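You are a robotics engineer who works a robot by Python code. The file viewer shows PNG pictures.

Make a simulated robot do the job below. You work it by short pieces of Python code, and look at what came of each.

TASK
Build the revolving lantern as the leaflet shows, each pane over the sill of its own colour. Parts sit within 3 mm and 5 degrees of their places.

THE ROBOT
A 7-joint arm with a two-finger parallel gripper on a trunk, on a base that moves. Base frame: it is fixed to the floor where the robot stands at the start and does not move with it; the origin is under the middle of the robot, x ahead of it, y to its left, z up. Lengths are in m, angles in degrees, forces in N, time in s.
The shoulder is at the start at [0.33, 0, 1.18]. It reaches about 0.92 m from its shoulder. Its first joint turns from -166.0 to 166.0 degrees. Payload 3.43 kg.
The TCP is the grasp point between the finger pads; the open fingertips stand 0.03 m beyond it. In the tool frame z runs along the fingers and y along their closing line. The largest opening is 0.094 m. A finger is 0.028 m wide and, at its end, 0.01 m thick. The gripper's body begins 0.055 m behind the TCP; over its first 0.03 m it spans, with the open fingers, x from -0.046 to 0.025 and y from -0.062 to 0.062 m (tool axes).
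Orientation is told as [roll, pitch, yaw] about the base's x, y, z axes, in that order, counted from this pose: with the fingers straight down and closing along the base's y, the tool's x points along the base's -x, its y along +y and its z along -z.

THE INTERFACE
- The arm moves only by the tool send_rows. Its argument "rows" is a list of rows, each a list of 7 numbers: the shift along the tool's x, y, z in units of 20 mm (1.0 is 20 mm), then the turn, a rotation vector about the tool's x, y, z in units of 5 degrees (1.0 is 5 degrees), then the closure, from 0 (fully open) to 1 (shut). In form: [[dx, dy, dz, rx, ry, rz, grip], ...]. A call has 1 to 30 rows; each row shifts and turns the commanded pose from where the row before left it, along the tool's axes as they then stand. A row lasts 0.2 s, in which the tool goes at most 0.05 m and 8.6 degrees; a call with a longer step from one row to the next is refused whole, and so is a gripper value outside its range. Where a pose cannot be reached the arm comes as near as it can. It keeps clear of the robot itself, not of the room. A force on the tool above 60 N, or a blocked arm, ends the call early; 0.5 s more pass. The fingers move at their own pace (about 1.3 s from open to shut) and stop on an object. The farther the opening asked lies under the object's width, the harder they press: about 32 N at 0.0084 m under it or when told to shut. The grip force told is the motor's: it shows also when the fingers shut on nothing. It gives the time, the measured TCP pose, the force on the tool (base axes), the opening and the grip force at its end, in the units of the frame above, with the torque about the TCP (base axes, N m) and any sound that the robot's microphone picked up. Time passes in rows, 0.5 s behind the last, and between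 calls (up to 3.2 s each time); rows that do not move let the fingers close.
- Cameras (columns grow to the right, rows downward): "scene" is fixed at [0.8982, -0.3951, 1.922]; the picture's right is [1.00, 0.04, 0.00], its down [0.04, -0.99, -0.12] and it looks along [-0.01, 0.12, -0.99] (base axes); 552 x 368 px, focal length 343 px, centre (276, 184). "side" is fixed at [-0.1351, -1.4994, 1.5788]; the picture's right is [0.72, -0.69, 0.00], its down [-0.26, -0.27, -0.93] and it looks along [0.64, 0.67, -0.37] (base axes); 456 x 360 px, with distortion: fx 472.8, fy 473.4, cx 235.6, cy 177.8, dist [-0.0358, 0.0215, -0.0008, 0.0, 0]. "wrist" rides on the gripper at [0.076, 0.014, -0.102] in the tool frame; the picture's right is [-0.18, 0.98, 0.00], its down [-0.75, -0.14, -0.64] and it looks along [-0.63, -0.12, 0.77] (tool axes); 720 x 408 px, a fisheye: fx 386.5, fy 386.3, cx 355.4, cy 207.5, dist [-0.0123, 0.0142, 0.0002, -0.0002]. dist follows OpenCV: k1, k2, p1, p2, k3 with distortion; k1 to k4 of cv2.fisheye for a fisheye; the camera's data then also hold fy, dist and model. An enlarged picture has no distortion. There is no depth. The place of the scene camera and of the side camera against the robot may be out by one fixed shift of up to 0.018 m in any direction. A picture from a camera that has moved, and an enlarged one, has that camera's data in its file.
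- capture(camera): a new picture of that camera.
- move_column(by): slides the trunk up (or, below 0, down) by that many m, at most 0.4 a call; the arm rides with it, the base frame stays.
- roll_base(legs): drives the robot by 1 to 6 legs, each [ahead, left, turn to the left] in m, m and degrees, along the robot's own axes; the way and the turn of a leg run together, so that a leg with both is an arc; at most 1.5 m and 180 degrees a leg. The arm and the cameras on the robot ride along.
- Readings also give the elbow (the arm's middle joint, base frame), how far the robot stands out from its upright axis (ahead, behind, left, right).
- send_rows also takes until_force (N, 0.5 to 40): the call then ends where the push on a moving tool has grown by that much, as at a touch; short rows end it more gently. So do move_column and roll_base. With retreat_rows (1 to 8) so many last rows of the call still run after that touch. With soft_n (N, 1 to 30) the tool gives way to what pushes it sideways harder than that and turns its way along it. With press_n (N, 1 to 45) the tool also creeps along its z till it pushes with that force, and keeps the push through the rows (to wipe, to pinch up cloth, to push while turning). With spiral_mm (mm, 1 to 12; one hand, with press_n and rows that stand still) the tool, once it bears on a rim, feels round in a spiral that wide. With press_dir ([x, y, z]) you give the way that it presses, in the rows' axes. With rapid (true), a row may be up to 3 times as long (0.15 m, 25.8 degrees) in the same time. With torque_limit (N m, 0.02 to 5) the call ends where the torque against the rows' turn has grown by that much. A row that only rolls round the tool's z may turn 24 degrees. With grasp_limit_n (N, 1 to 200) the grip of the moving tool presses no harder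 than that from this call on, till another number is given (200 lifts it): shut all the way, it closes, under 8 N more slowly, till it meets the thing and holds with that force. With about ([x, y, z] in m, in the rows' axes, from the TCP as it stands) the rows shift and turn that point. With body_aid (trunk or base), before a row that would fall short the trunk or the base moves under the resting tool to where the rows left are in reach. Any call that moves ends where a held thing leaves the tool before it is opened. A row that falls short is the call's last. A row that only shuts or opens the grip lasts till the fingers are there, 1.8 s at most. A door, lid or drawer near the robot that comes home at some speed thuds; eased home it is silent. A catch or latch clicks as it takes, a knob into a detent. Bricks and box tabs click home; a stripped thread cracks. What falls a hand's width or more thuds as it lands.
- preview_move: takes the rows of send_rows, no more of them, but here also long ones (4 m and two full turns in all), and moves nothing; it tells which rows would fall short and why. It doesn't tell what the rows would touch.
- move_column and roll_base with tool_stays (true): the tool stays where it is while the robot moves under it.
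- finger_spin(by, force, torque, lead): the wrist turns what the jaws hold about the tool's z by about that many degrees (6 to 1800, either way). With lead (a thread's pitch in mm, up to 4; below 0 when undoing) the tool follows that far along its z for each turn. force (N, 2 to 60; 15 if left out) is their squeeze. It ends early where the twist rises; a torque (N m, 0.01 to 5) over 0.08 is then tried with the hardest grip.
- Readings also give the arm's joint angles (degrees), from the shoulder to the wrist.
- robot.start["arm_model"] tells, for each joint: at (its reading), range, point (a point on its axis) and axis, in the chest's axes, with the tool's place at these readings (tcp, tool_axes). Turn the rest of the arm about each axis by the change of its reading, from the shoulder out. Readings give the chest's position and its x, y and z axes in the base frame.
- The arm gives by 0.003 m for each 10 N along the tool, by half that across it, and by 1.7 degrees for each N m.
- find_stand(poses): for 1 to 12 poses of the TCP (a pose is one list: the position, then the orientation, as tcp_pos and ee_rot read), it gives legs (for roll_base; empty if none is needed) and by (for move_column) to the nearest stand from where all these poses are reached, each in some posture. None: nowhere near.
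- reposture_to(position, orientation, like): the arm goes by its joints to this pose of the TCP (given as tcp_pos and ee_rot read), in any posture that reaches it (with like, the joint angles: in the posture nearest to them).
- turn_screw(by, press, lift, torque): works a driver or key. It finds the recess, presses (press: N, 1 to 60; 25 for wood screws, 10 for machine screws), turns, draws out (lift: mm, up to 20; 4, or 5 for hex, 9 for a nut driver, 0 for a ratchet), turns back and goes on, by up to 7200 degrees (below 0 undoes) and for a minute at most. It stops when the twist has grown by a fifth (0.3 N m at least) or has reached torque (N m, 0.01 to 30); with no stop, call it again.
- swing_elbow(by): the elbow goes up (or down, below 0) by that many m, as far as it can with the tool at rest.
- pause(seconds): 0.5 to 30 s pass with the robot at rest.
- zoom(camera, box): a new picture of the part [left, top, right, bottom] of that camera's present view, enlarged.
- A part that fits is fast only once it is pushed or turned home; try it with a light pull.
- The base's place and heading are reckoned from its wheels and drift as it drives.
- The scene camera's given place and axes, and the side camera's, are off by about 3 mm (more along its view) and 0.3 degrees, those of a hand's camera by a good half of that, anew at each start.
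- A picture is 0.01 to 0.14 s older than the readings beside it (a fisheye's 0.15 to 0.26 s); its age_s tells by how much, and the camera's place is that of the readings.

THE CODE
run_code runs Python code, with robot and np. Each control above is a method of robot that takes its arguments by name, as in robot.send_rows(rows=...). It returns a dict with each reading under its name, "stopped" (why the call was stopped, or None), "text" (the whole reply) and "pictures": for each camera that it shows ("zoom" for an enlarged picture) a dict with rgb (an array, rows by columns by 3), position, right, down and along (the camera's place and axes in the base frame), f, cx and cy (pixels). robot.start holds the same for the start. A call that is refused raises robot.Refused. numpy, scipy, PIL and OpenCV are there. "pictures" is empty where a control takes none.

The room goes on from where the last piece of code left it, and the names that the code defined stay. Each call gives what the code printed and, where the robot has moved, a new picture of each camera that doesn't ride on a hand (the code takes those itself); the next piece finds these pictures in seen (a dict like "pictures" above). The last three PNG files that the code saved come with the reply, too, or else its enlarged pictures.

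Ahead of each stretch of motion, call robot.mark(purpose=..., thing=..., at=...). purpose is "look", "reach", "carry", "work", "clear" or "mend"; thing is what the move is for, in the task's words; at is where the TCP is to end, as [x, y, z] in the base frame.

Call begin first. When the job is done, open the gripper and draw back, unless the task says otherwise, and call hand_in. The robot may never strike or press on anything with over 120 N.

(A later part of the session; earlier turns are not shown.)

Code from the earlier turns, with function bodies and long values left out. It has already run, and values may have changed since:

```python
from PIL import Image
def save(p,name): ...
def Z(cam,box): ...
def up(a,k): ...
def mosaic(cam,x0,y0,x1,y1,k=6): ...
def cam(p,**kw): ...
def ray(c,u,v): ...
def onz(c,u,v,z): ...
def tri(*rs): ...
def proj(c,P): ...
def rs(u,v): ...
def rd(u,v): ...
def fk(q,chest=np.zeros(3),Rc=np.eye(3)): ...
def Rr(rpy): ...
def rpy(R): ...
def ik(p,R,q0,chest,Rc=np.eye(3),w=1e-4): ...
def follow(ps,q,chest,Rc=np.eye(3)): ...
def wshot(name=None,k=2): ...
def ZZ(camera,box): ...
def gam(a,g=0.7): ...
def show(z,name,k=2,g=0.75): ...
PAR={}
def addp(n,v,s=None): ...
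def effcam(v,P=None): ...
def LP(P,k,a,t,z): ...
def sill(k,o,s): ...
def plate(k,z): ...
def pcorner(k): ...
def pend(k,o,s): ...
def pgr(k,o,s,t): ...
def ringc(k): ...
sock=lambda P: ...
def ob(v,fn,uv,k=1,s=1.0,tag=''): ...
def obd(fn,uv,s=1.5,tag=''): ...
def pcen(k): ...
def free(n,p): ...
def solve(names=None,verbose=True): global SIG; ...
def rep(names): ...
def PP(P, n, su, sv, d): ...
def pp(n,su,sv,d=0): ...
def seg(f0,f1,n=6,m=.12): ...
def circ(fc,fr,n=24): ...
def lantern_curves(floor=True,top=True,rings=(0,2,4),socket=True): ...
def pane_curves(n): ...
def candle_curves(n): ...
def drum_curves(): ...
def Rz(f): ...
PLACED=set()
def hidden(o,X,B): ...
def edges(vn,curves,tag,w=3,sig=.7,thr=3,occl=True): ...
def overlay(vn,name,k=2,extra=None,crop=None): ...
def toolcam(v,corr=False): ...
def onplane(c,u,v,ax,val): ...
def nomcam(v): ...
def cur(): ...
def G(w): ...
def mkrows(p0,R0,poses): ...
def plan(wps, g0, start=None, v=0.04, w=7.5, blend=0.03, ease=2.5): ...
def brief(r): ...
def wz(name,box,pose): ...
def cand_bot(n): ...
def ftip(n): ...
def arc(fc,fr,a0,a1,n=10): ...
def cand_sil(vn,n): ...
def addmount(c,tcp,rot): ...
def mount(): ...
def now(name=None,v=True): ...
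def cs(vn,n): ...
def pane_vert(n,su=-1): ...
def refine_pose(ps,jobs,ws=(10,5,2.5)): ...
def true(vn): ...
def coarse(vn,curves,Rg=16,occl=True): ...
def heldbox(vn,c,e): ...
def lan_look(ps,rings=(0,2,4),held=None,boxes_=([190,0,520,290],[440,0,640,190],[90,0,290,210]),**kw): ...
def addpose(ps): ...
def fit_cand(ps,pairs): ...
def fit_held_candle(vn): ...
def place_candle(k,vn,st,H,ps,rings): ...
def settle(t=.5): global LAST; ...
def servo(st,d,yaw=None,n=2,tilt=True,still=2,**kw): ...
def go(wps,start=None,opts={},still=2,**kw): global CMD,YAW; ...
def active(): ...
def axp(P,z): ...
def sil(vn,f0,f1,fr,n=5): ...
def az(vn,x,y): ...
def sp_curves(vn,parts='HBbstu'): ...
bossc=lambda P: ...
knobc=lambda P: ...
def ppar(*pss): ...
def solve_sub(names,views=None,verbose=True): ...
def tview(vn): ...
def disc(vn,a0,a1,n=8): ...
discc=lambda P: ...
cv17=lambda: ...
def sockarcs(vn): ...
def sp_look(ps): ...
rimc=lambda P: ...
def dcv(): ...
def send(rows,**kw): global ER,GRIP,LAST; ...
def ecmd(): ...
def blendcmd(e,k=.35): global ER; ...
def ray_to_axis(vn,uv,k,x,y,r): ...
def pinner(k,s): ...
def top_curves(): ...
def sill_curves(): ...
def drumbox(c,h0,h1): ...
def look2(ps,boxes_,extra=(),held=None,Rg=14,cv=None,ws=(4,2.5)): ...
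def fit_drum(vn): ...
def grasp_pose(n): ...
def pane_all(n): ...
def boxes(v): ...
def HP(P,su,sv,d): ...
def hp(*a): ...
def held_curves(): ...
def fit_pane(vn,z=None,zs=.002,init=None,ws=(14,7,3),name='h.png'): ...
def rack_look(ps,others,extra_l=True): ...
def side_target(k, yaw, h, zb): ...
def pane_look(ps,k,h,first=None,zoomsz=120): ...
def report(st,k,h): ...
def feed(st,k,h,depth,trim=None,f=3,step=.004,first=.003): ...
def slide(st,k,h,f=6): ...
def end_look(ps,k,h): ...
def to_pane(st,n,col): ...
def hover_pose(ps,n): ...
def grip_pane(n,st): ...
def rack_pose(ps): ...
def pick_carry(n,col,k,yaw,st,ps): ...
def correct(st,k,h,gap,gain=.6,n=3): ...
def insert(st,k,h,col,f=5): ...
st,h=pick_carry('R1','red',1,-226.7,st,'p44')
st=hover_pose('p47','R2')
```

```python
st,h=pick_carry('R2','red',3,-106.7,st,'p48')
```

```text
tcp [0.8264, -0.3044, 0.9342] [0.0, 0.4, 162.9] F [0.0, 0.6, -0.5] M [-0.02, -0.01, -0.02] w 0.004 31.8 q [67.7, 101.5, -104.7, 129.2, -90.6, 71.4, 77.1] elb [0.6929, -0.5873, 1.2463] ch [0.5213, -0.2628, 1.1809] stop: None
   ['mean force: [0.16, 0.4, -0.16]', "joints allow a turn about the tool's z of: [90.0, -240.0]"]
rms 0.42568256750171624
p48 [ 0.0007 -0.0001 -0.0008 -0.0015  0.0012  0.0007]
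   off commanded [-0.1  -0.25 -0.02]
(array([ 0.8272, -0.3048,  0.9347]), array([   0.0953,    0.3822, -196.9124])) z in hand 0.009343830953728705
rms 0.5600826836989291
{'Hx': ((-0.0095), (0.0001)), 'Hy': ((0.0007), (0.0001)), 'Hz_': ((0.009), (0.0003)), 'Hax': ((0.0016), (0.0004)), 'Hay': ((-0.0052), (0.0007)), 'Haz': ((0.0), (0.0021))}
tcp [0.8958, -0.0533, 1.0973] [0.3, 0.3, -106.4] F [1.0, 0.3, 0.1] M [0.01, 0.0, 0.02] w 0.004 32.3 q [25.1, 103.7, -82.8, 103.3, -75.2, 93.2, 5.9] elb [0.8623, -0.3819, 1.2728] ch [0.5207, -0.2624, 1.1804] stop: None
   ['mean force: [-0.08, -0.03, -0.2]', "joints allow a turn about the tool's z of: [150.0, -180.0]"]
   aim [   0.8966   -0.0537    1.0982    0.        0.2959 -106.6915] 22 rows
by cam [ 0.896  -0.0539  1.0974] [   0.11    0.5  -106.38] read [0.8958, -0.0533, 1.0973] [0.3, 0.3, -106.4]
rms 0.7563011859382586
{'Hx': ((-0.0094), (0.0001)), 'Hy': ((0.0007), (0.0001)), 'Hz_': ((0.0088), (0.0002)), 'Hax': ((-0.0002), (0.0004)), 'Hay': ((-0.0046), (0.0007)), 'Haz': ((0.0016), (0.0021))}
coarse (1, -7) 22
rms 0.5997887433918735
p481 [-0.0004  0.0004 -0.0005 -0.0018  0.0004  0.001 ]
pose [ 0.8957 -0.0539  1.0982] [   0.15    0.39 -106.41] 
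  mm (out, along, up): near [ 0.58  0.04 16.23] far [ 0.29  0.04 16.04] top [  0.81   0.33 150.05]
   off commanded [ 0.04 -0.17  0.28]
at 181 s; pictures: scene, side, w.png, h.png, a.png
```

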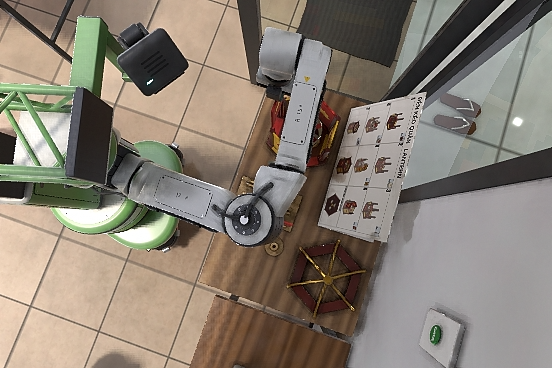

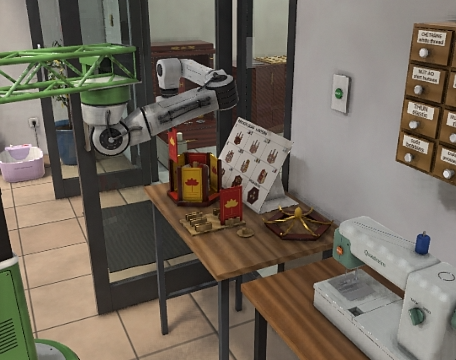

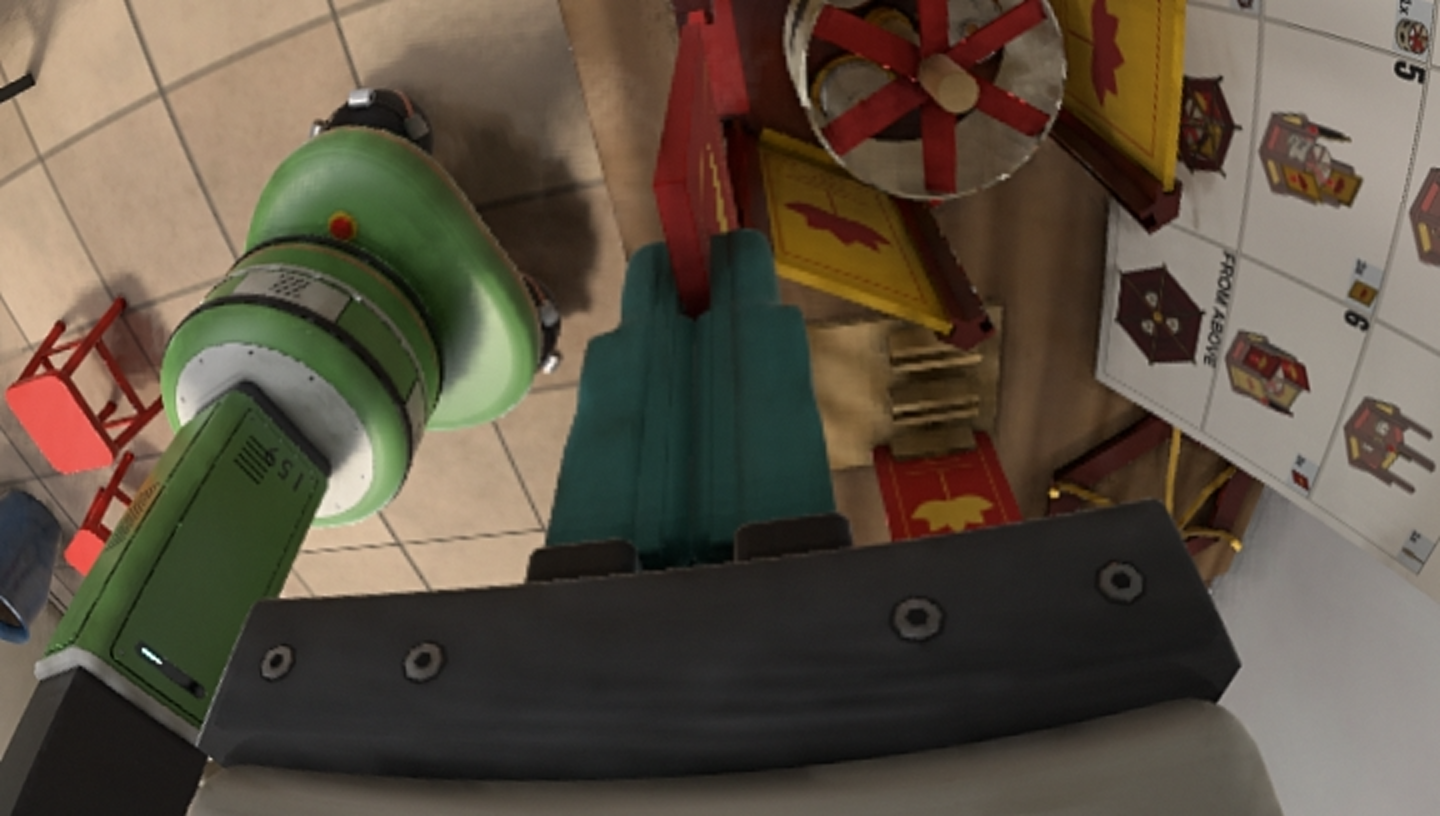

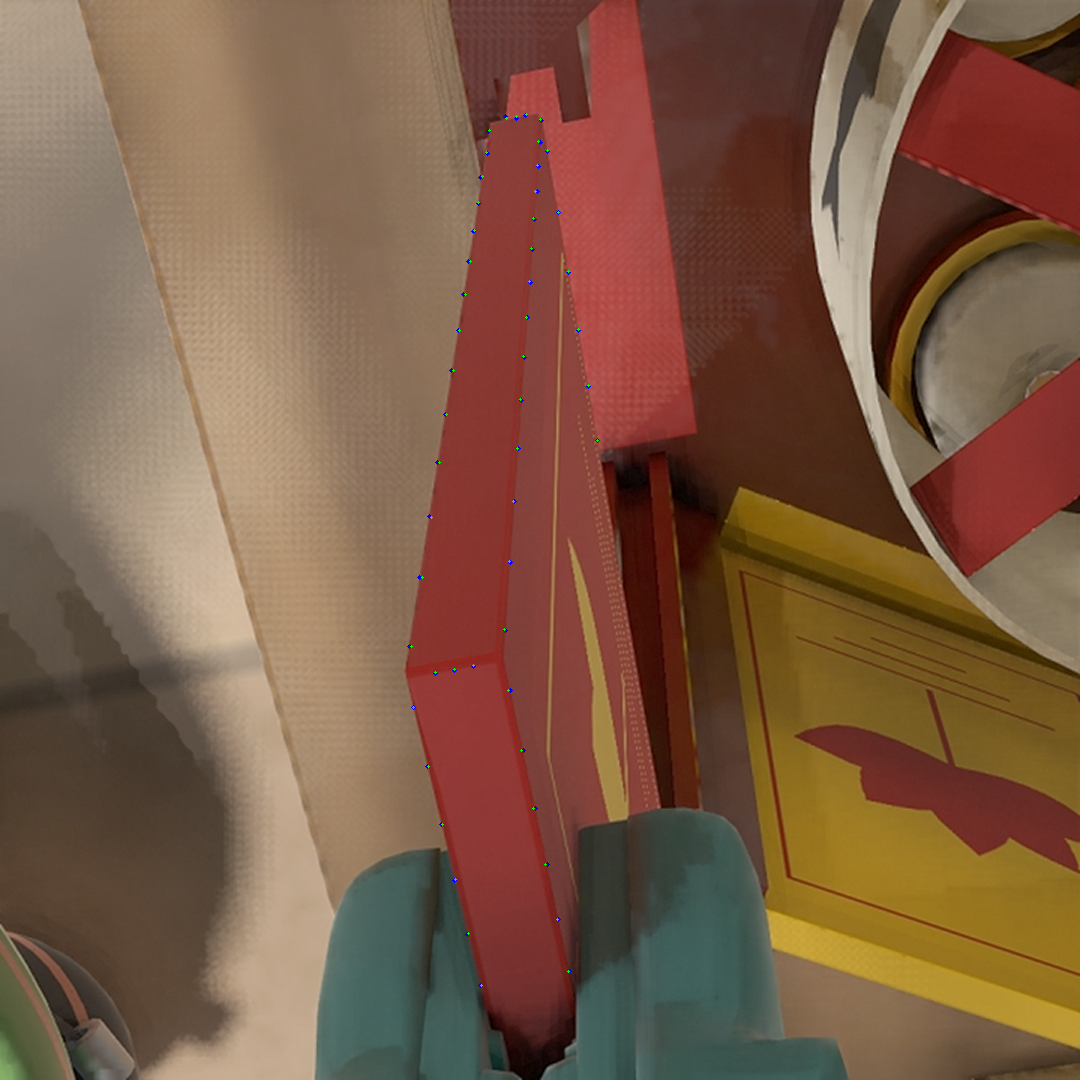

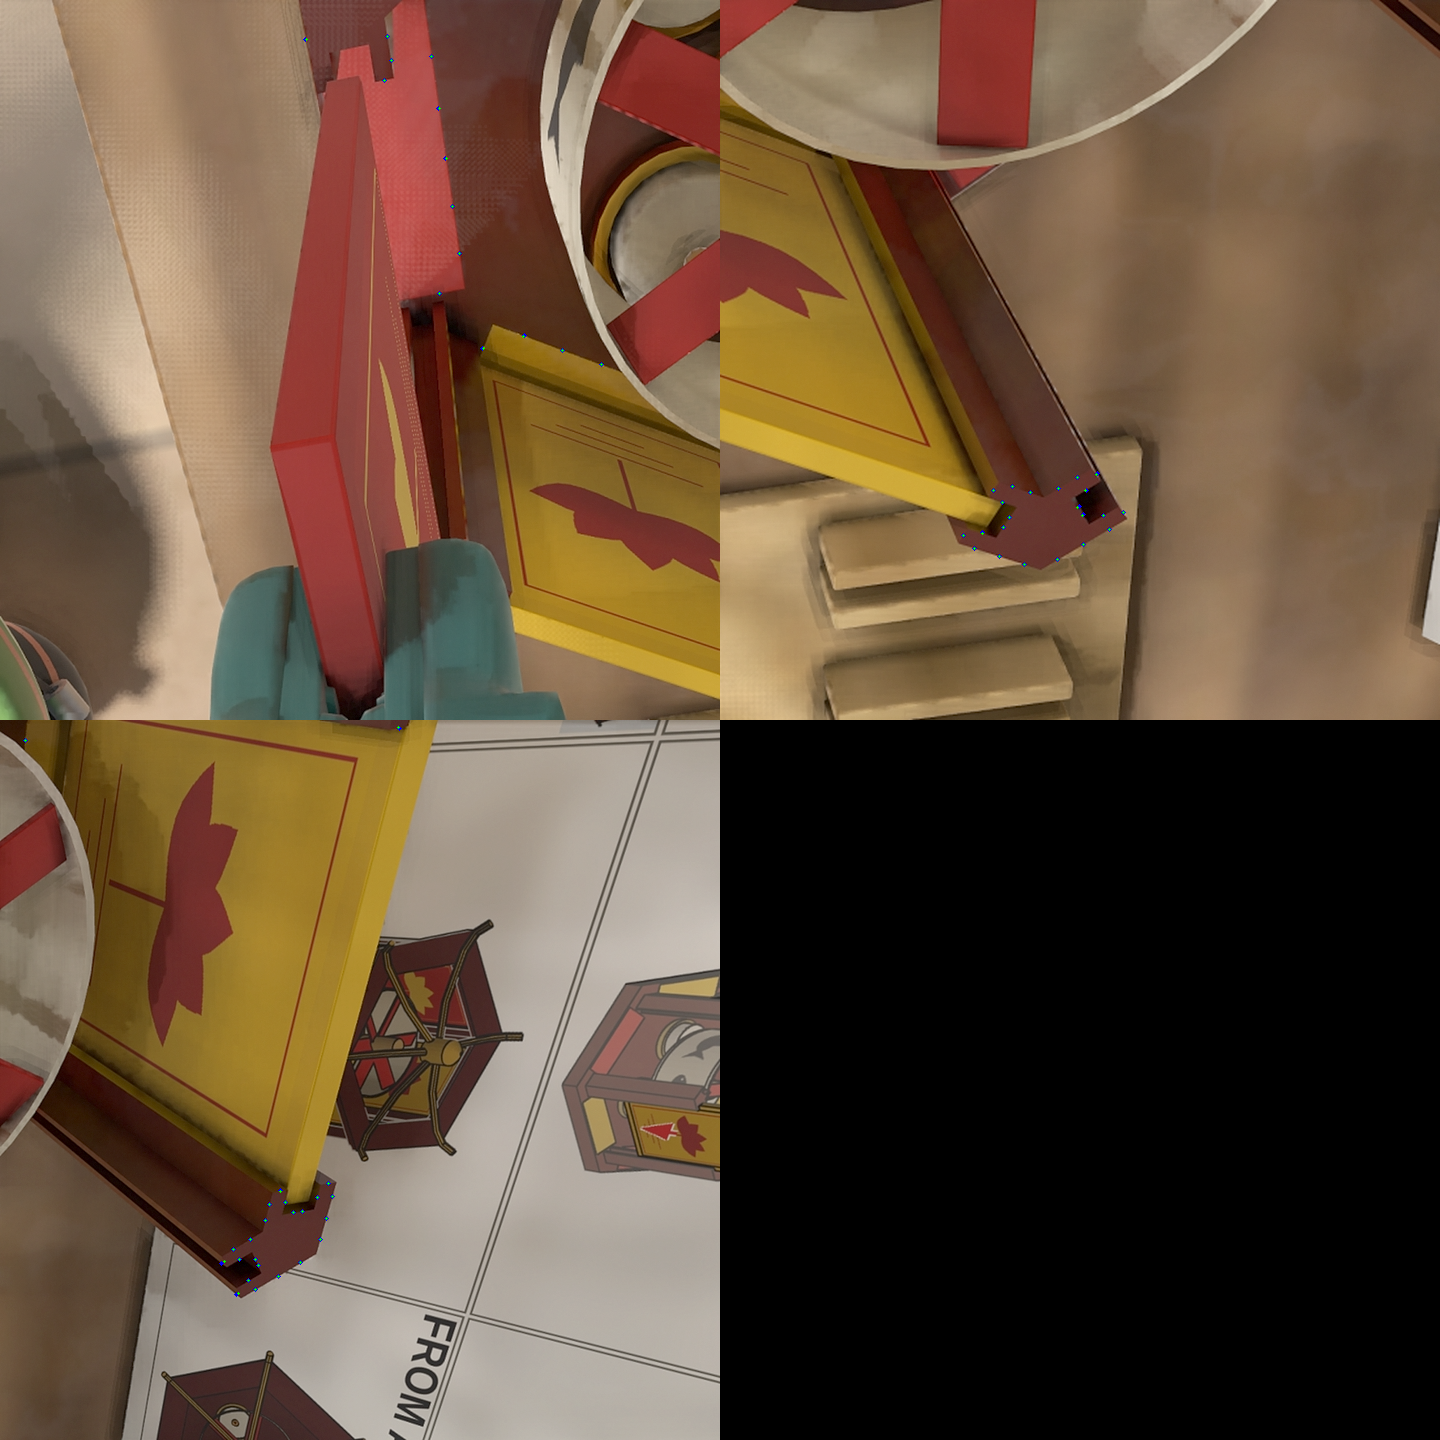

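```python
for i,b in enumerate(([540,110,640,210],[560,20,650,110])):
    r=robot.zoom(camera='wrist',box=b);im=r['pictures']['zoom']['rgb'];Image.fromarray(im).rotate(90).save(f'l{i}.png')
r=robot.zoom(camera='wrist',box=[510,190,650,310]);Image.fromarray(r['pictures']['zoom']['rgb']).save('l2.png')
```

```text
at 181 s; pictures: l0.png, l1.png, l2.png
```

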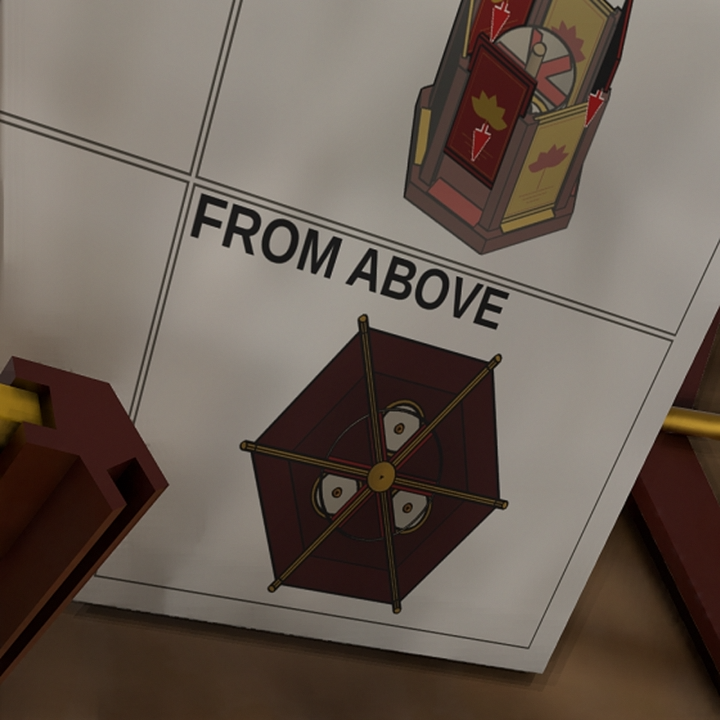

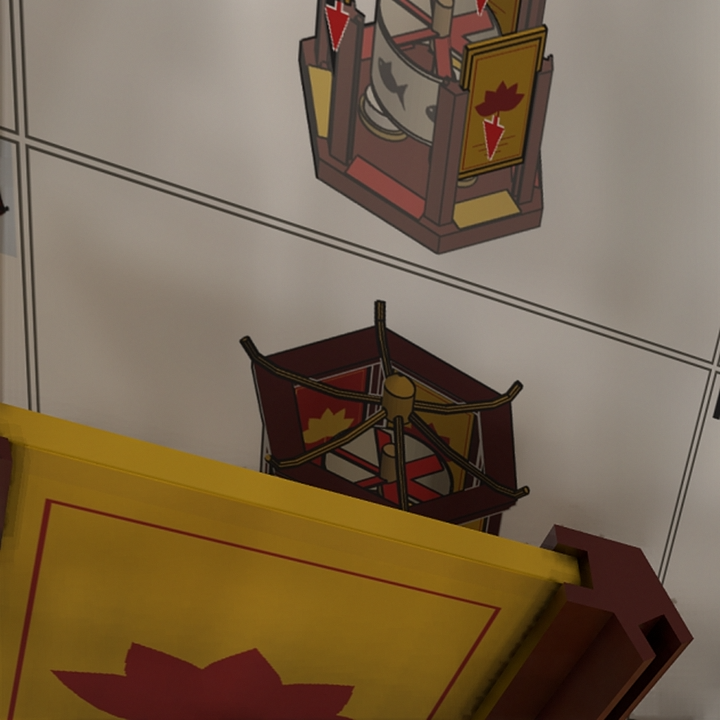

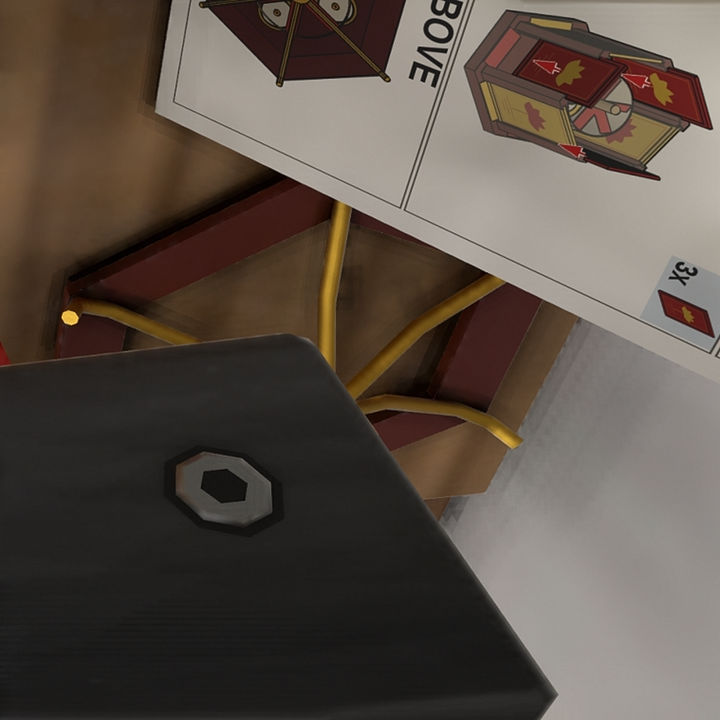

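```python
correct(st,3,h,.008); st,ns=pane_look('p49',3,h)
```

```text
shift mm [ 0.26 -0.05 -8.14] turn [0. 0. 0.]
tcp [0.8981, -0.0526, 1.0908] [0.4, 0.3, -106.5] F [-0.8, 0.1, 0.1] M [-0.01, -0.03, -0.02] w 0.004 32.0 q [25.1, 103.2, -83.5, 103.6, -75.9, 92.7, 6.0] elb [0.8615, -0.3836, 1.2659] ch [0.5207, -0.2624, 1.1803] stop: None
   ['mean force: [0.33, -0.4, -0.33]', "joints allow a turn about the tool's z of: [160.0, -180.0]"]
coarse (4, -4) 22
rms 0.5778470520270423
p49 [-0.0004  0.0001  0.001  -0.0013  0.0008 -0.0006]
pose [ 0.8962 -0.054   1.0901] [   0.18    0.34 -106.47] 
  mm (out, along, up): near [-0.07  0.04  8.14] far [-0.27  0.04  8.01] top [  0.27   0.24 141.99]
at 182 s; pictures: scene, side, a.png
```

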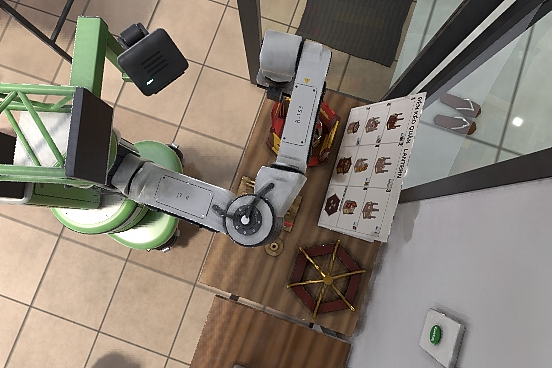

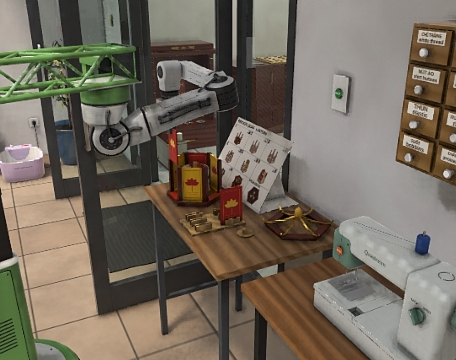

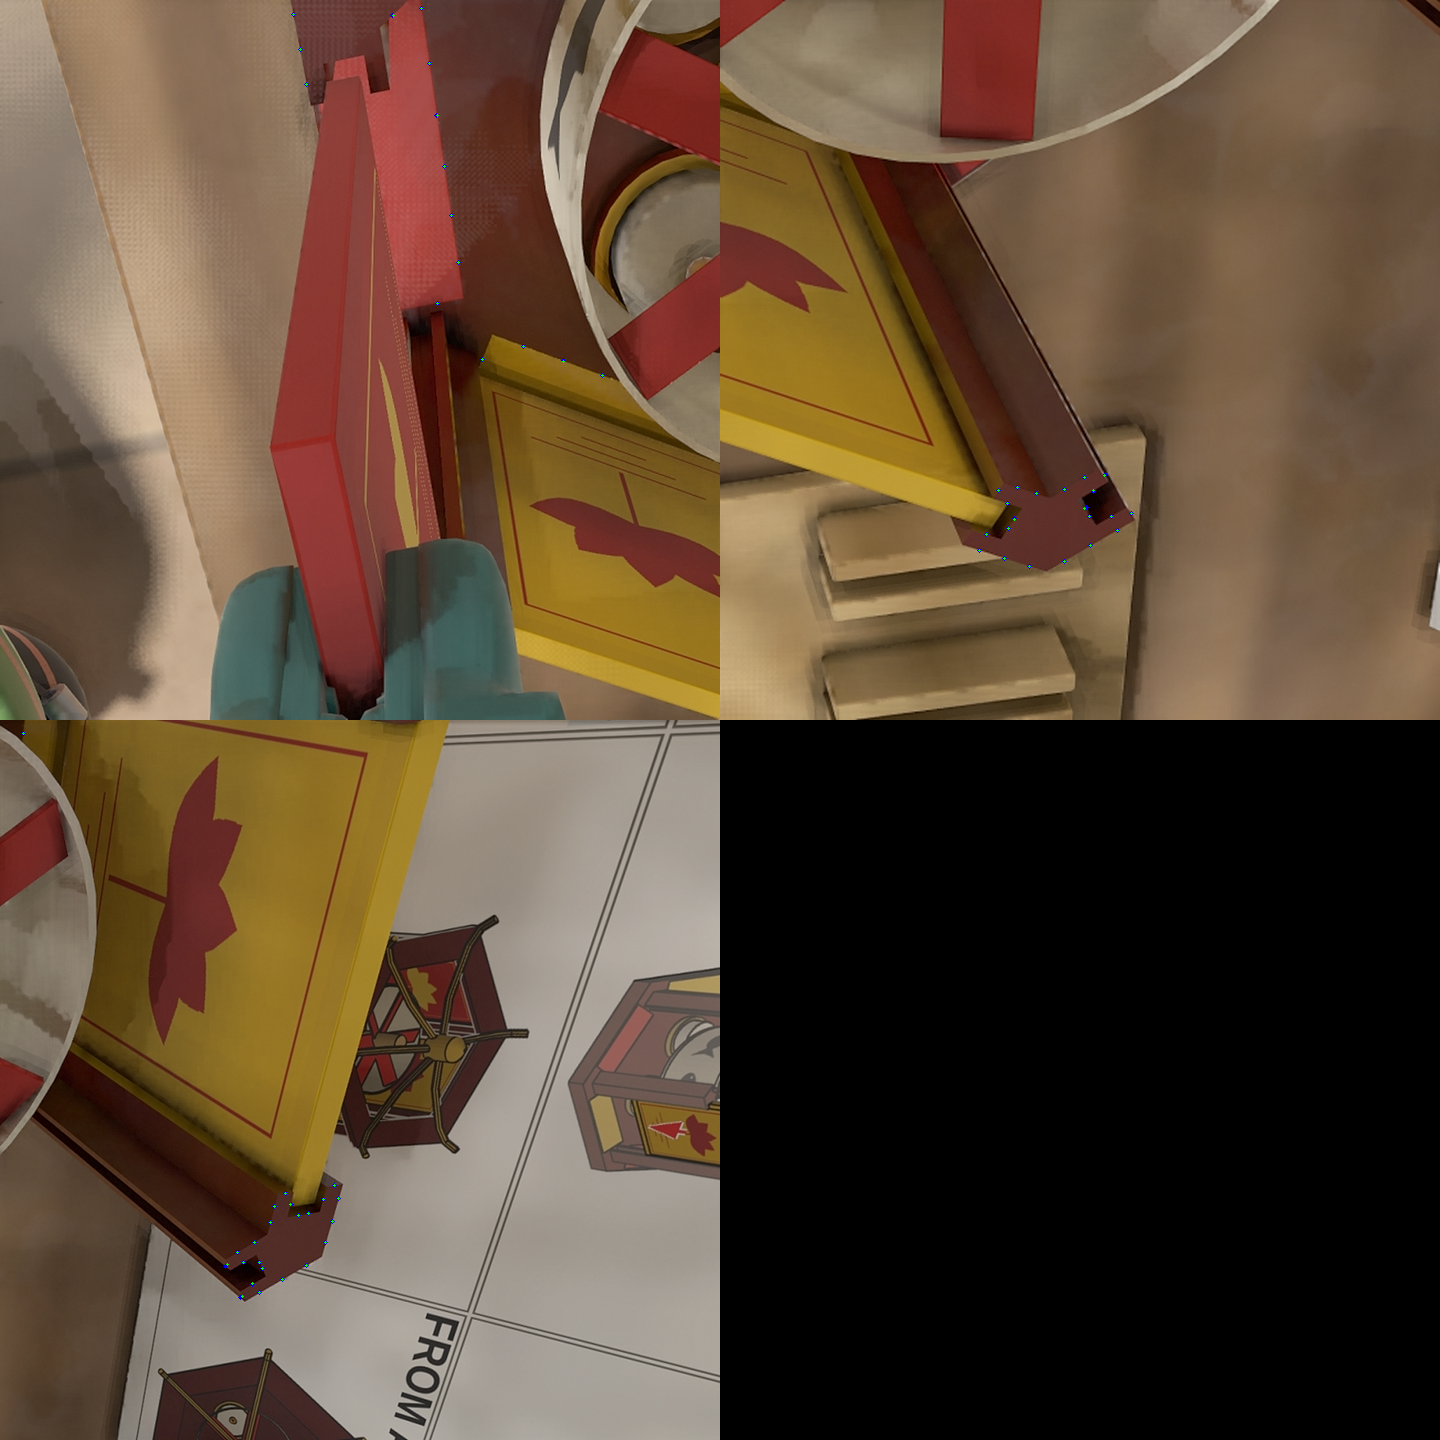

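```python
insert(st,3,h,'red'); st=end_look('p50',3,h)
```

```text
pose [ 0.8962 -0.054   1.0901] [   0.18    0.34 -106.47] 
  mm (out, along, up): near [-0.07  0.04  8.14] far [-0.27  0.04  8.01] top [  0.27   0.24 141.99]
   off commanded [-0.02 -0.12  0.12]
tcp [0.897, -0.0522, 0.9466] [-0.3, 0.3, -106.6] F [0.2, -0.7, 1.5] M [-0.07, -0.01, 0.02] w 0.004 32.2 q [24.1, 92.4, -96.5, 105.9, -89.5, 82.8, 8.1] elb [0.8764, -0.3822, 1.1902] ch [0.5207, -0.2625, 1.1803] stop: stopped in row 30: the force on the tool changed by as much as was asked; the commanded pose now lies on the row's line, as far along as the tool got
   ["joints allow a turn about the tool's z of: [160.0, -180.0]", "stopped in row 30: the force on the tool changed by as much as was asked; the commanded pose now lies on the row's line, as far along as the tool got"]
tcp [0.8969, -0.0522, 0.9466] [0.0, 0.4, -106.6] F [1.8, -0.9, 1.1] M [-0.04, -0.04, -0.02] w 0.004 32.1 q [24.1, 92.4, -96.5, 106.0, -89.6, 82.7, 8.2] elb [0.8749, -0.3815, 1.1919] ch [0.5208, -0.2624, 1.1803] stop: None
   ['mean force: [1.43, -0.41, 1.85]']
coarse (-8, 8) 27
rms 0.523656369385512
p50 [ 0.0009 -0.001  -0.0003 -0.001   0.0011 -0.0018]
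pose [ 0.8963 -0.053   0.9466] [  -0.01    0.36 -106.55] 
  mm (out, along, up): near [   0.53   -0.92 -135.39] far [   0.45   -0.92 -135.53] top [ 0.5  -0.7  -1.55]
at 190 s; pictures: scene, side, w.png, a.png
```

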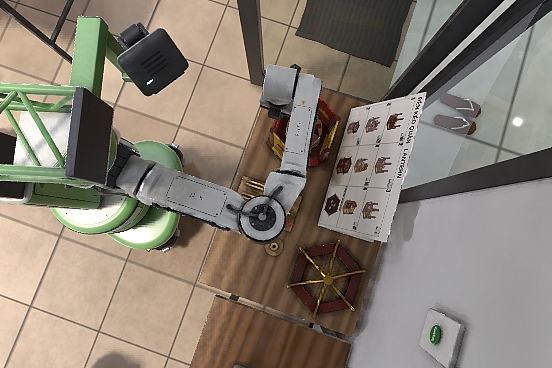

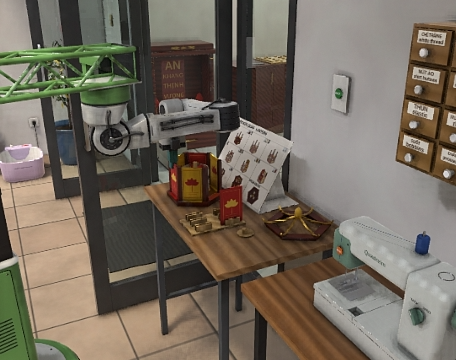

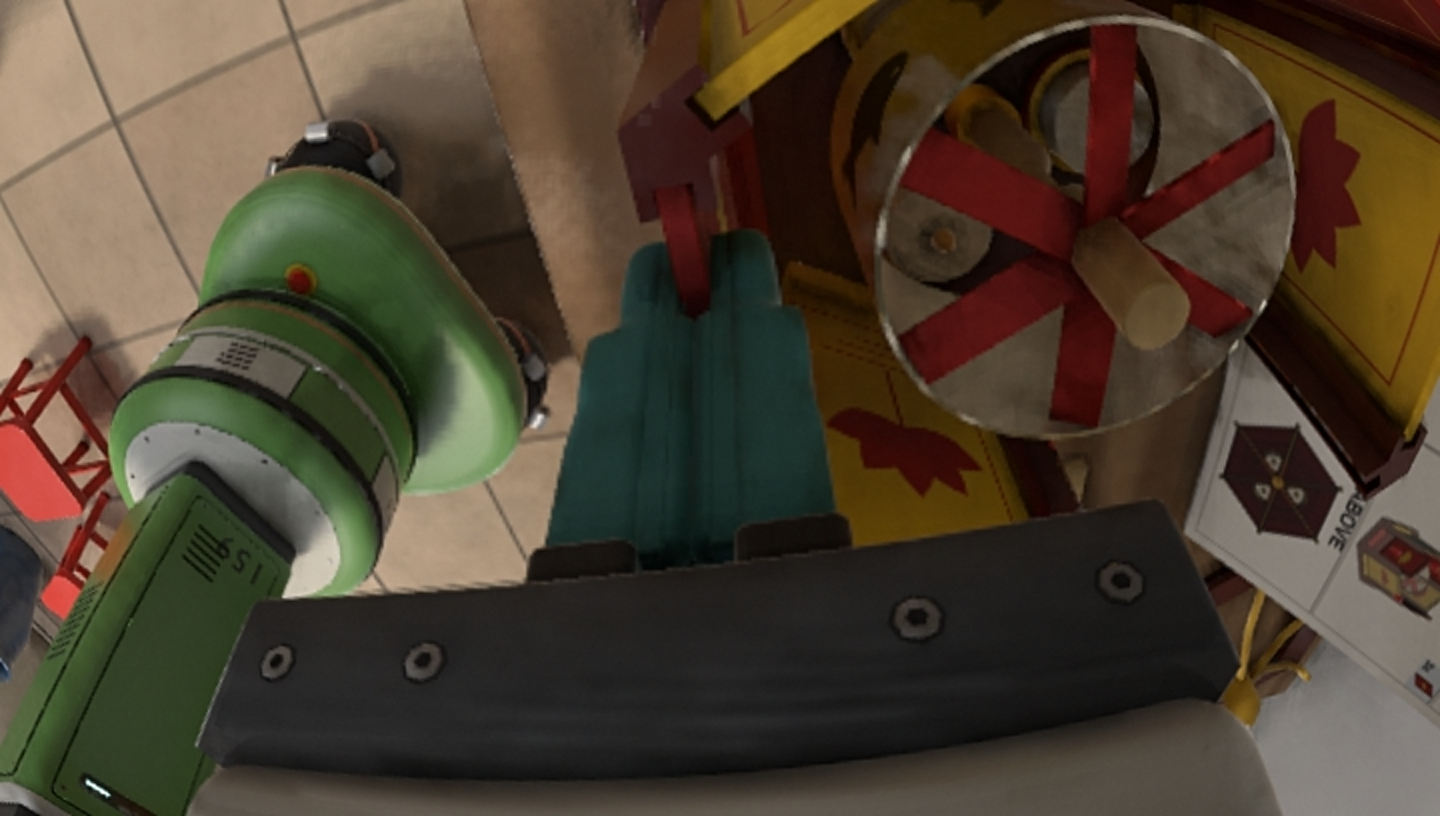

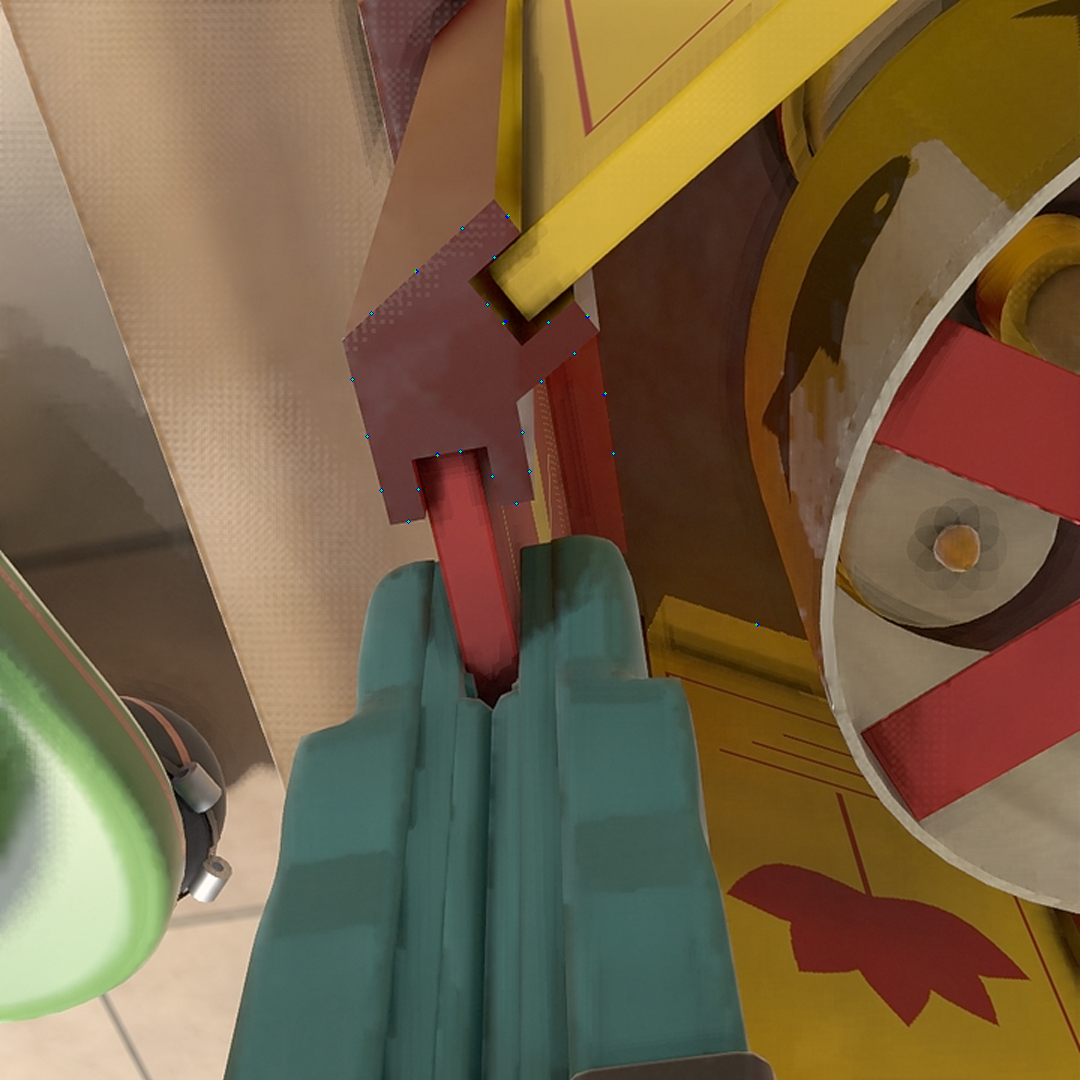

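```python
PLACED.add(3);blendcmd(st[1])
to_pane(st,'R3','red'); st=hover_pose('p51','R3')
```

```text
off commanded [0.05 0.09 0.  ]
tcp [0.8963, -0.0525, 0.9479] [0.0, 0.4, -106.6] F [-0.4, -0.3, 0.4] M [0.02, -0.01, 0.0] w 0.0216 0.1 q [24.1, 92.3, -96.5, 106.1, -89.6, 82.7, 8.3] elb [0.877, -0.3831, 1.192] ch [0.5207, -0.2624, 1.1803] stop: None
   ['mean force: [1.44, -0.06, 0.72]', "joints allow a turn about the tool's z of: [160.0, -180.0]"]
tcp [0.918, -0.3797, 0.9652] [-0.1, 0.0, 162.8] F [0.2, 0.0, 0.6] M [0.03, -0.01, 0.03] w 0.025 0.0 q [71.0, 96.2, -96.8, 109.4, -86.3, 81.5, 54.8] elb [0.6774, -0.5988, 1.2166] ch [0.5206, -0.2626, 1.1807] stop: None
   ['mean force: [-0.06, -0.16, -0.43]', "joints allow a turn about the tool's z of: [120.0, -220.0]"]
   aim [   0.9198   -0.3798    0.966     0.        0.     -196.9621] 18 rows
coarse (4, -3) 38
rms 0.5487046656764017
   off commanded [ 0.16  0.   -0.28]
(array([ 0.9179, -0.3789,  0.9647]), array([  -0.155 ,   -0.0499, -197.2378])) to grasp [ 0.0019 -0.0009 -0.0313]
at 194 s; pictures: scene, side, w.png, a.png
```

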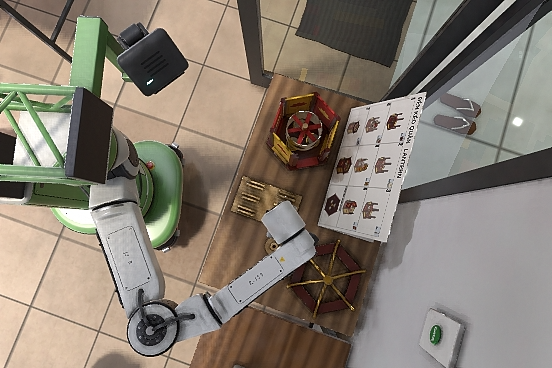

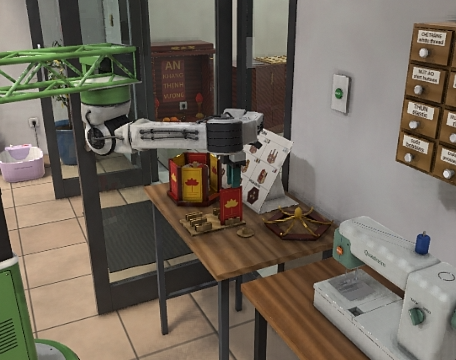

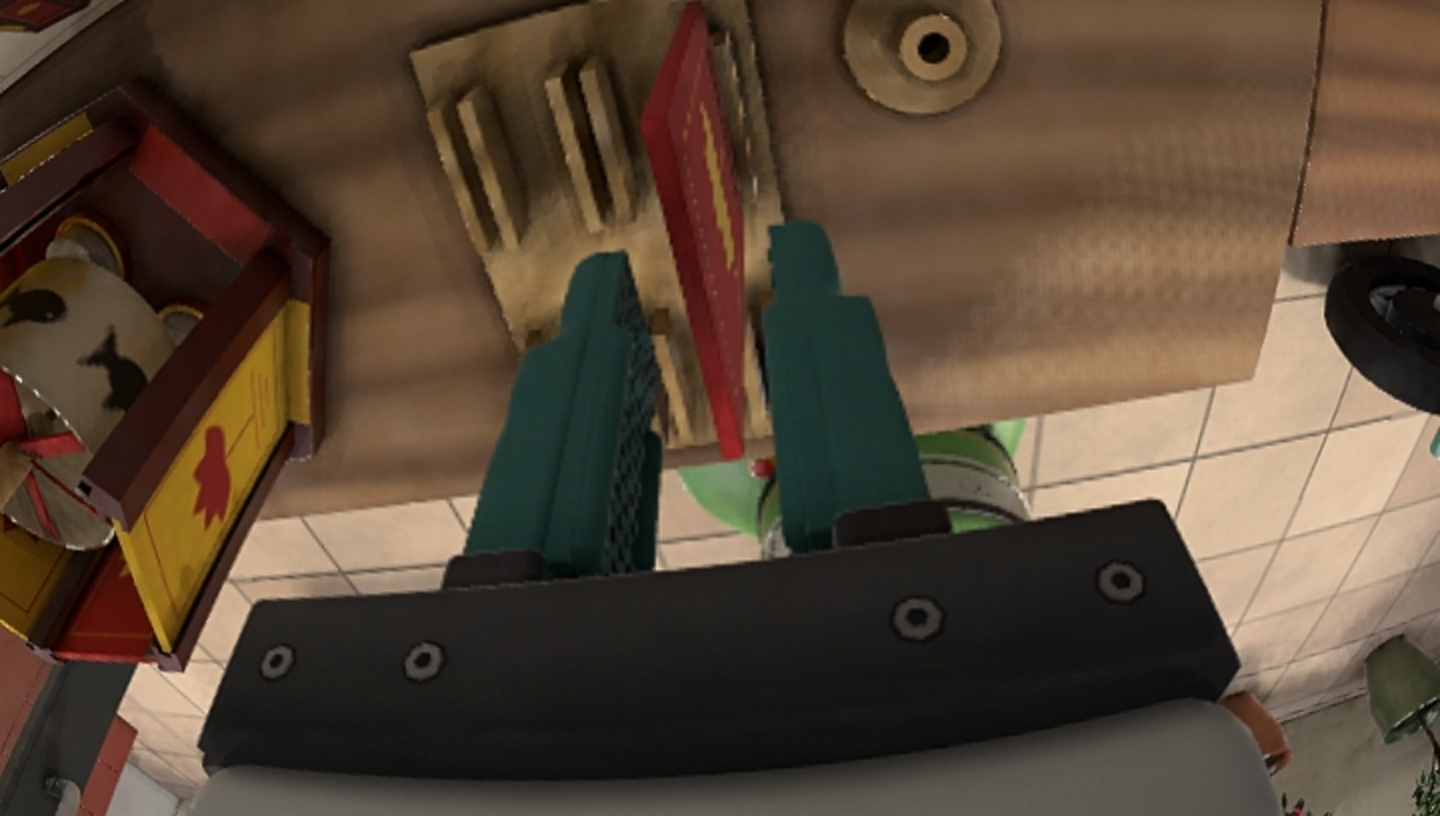

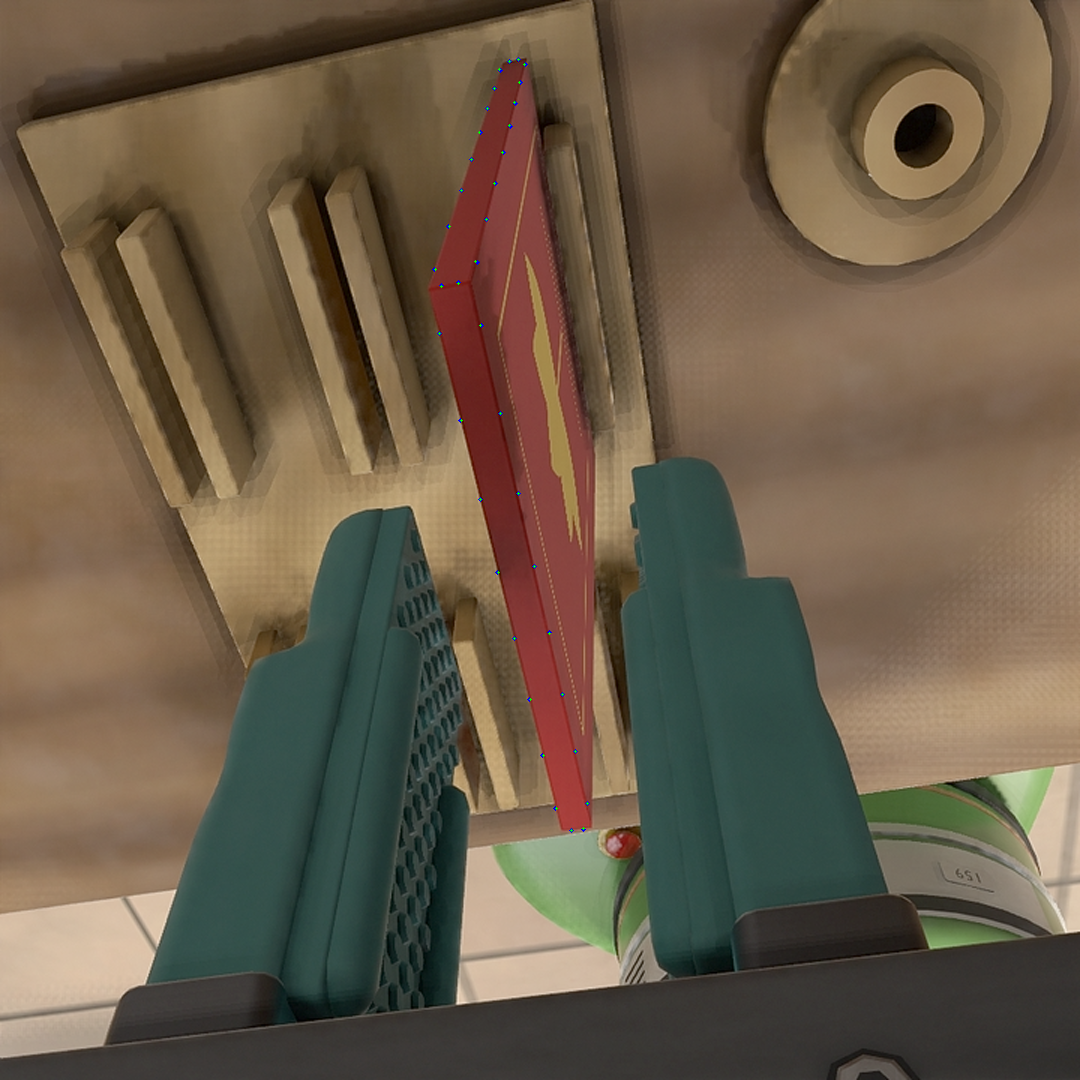

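```python
print({k:round(v,4) for k,v in PAR.items() if k[:2] in('R3','R2','R1','Y1','Y2','Y3')})
for n in('R1','R2','R3','Y1','Y2','Y3'):
    f=PAR[n+'f'];N=np.array([-np.sin(f),np.cos(f),0])
    print(n,[round((PP(PAR,n,0,0,d)-PP(PAR,n,0,0,1))@N*1000,2) for d in(0,.5,.93)])
```

```text
{'Y1x': np.float64(0.8298), 'Y1y': np.float64(-0.2638), 'Y1f': np.float64(-0.2975), 'Y1l': np.float64(-0.0332), 'R2x': np.float64(0.8166), 'R2y': np.float64(-0.3069), 'R2f': np.float64(-0.2944), 'R2l': np.float64(-0.0341), 'Y3x': np.float64(0.8062), 'Y3y': np.float64(-0.3412), 'Y3f': np.float64(-0.2958), 'Y3l': np.float64(0.032), 'R1x': np.float64(0.935), 'R1y': np.float64(-0.2959), 'R1f': np.float64(-0.2962), 'R1l': np.float64(-0.0325), 'Y2x': np.float64(0.9218), 'Y2y': np.float64(-0.339), 'Y2f': np.float64(-0.2957), 'Y2l': np.float64(-0.0314), 'R3x': np.float64(0.9113), 'R3y': np.float64(-0.3734), 'R3f': np.float64(-0.296), 'R3l': np.float64(0.0339)}
R1 [np.float64(-4.35), np.float64(-2.18), np.float64(-0.3)]
R2 [np.float64(-4.57), np.float64(-2.29), np.float64(-0.32)]
R3 [np.float64(4.55), np.float64(2.27), np.float64(0.32)]
Y1 [np.float64(-4.44), np.float64(-2.22), np.float64(-0.31)]
Y2 [np.float64(-4.21), np.float64(-2.1), np.float64(-0.29)]
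Y3 [np.float64(4.29), np.float64(2.15), np.float64(0.3)]
at 194 s; pictures: none, as the robot has not moved
```

```python
st,h=pick_carry('R3','red',5,-166.7,st,'p52')
```

```text
tcp [0.9202, -0.3798, 0.9336] [-0.1, 0.0, 162.8] F [-0.1, -1.1, 1.0] M [0.0, 0.02, 0.0] w 0.0037 32.3 q [70.3, 93.8, -99.8, 108.5, -89.4, 79.4, 54.8] elb [0.6813, -0.597, 1.1994] ch [0.5207, -0.2625, 1.1807] stop: None
   ['mean force: [0.21, -0.34, -0.17]', "joints allow a turn about the tool's z of: [110.0, -220.0]"]
rms 0.41304258238970626
p52 [ 0.0002 -0.0001  0.0007 -0.0012  0.0017  0.0006]
   off commanded [ 0.05  0.04 -0.12]
(array([ 0.9202, -0.3804,  0.9337]), array([  -0.0884,   -0.0708, -197.1778])) z in hand 0.0083015044408008
rms 0.7524799275205263
{'Hx': ((-0.0101), (0.0001)), 'Hy': ((0.0005), (0.0001)), 'Hz_': ((0.0079), (0.0003)), 'Hax': ((-0.0011), (0.0004)), 'Hay': ((-0.0006), (0.0007)), 'Haz': ((0.0052), (0.0022))}
tcp [1.0104, -0.1713, 1.0985] [0.0, -0.3, -166.5] F [0.5, -0.1, 0.3] M [0.01, 0.03, 0.0] w 0.0037 32.2 q [36.8, 106.5, -89.3, 88.1, -73.5, 91.4, 38.0] elb [0.8287, -0.4472, 1.2864] ch [0.5207, -0.2624, 1.1805] stop: None
   ['mean force: [0.44, -0.08, -0.2]', "joints allow a turn about the tool's z of: [140.0, -210.0]"]
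   aim [   1.0088   -0.1711    1.0971    0.        0.0344 -166.5419] 16 rows
by cam [ 1.0107 -0.1711  1.0991] [  -0.04   -0.27 -166.39] read [1.0104, -0.1713, 1.0985] [0.0, -0.3, -166.5]
rms 0.8704638748935866
{'Hx': ((-0.01), (0.0001)), 'Hy': ((0.0005), (0.0001)), 'Hz_': ((0.0077), (0.0002)), 'Hax': ((0.0), (0.0004)), 'Hay': ((0.0003), (0.0007)), 'Haz': ((0.0057), (0.0021))}
coarse (-7, -2) 29
rms 0.34112436000881335
p521 [0.0003 0.     0.0007 0.0002 0.0011 0.0008]
pose [ 1.0103 -0.1716  1.0986] [   0.04   -0.27 -166.39] 
  mm (out, along, up): near [ 1.03  0.71 17.53] far [ 0.99  0.71 17.91] top [  0.92   1.3  151.63]
   off commanded [-0.11  0.29  0.15]
at 200 s; pictures: scene, side, w.png, h.png, a.png
```

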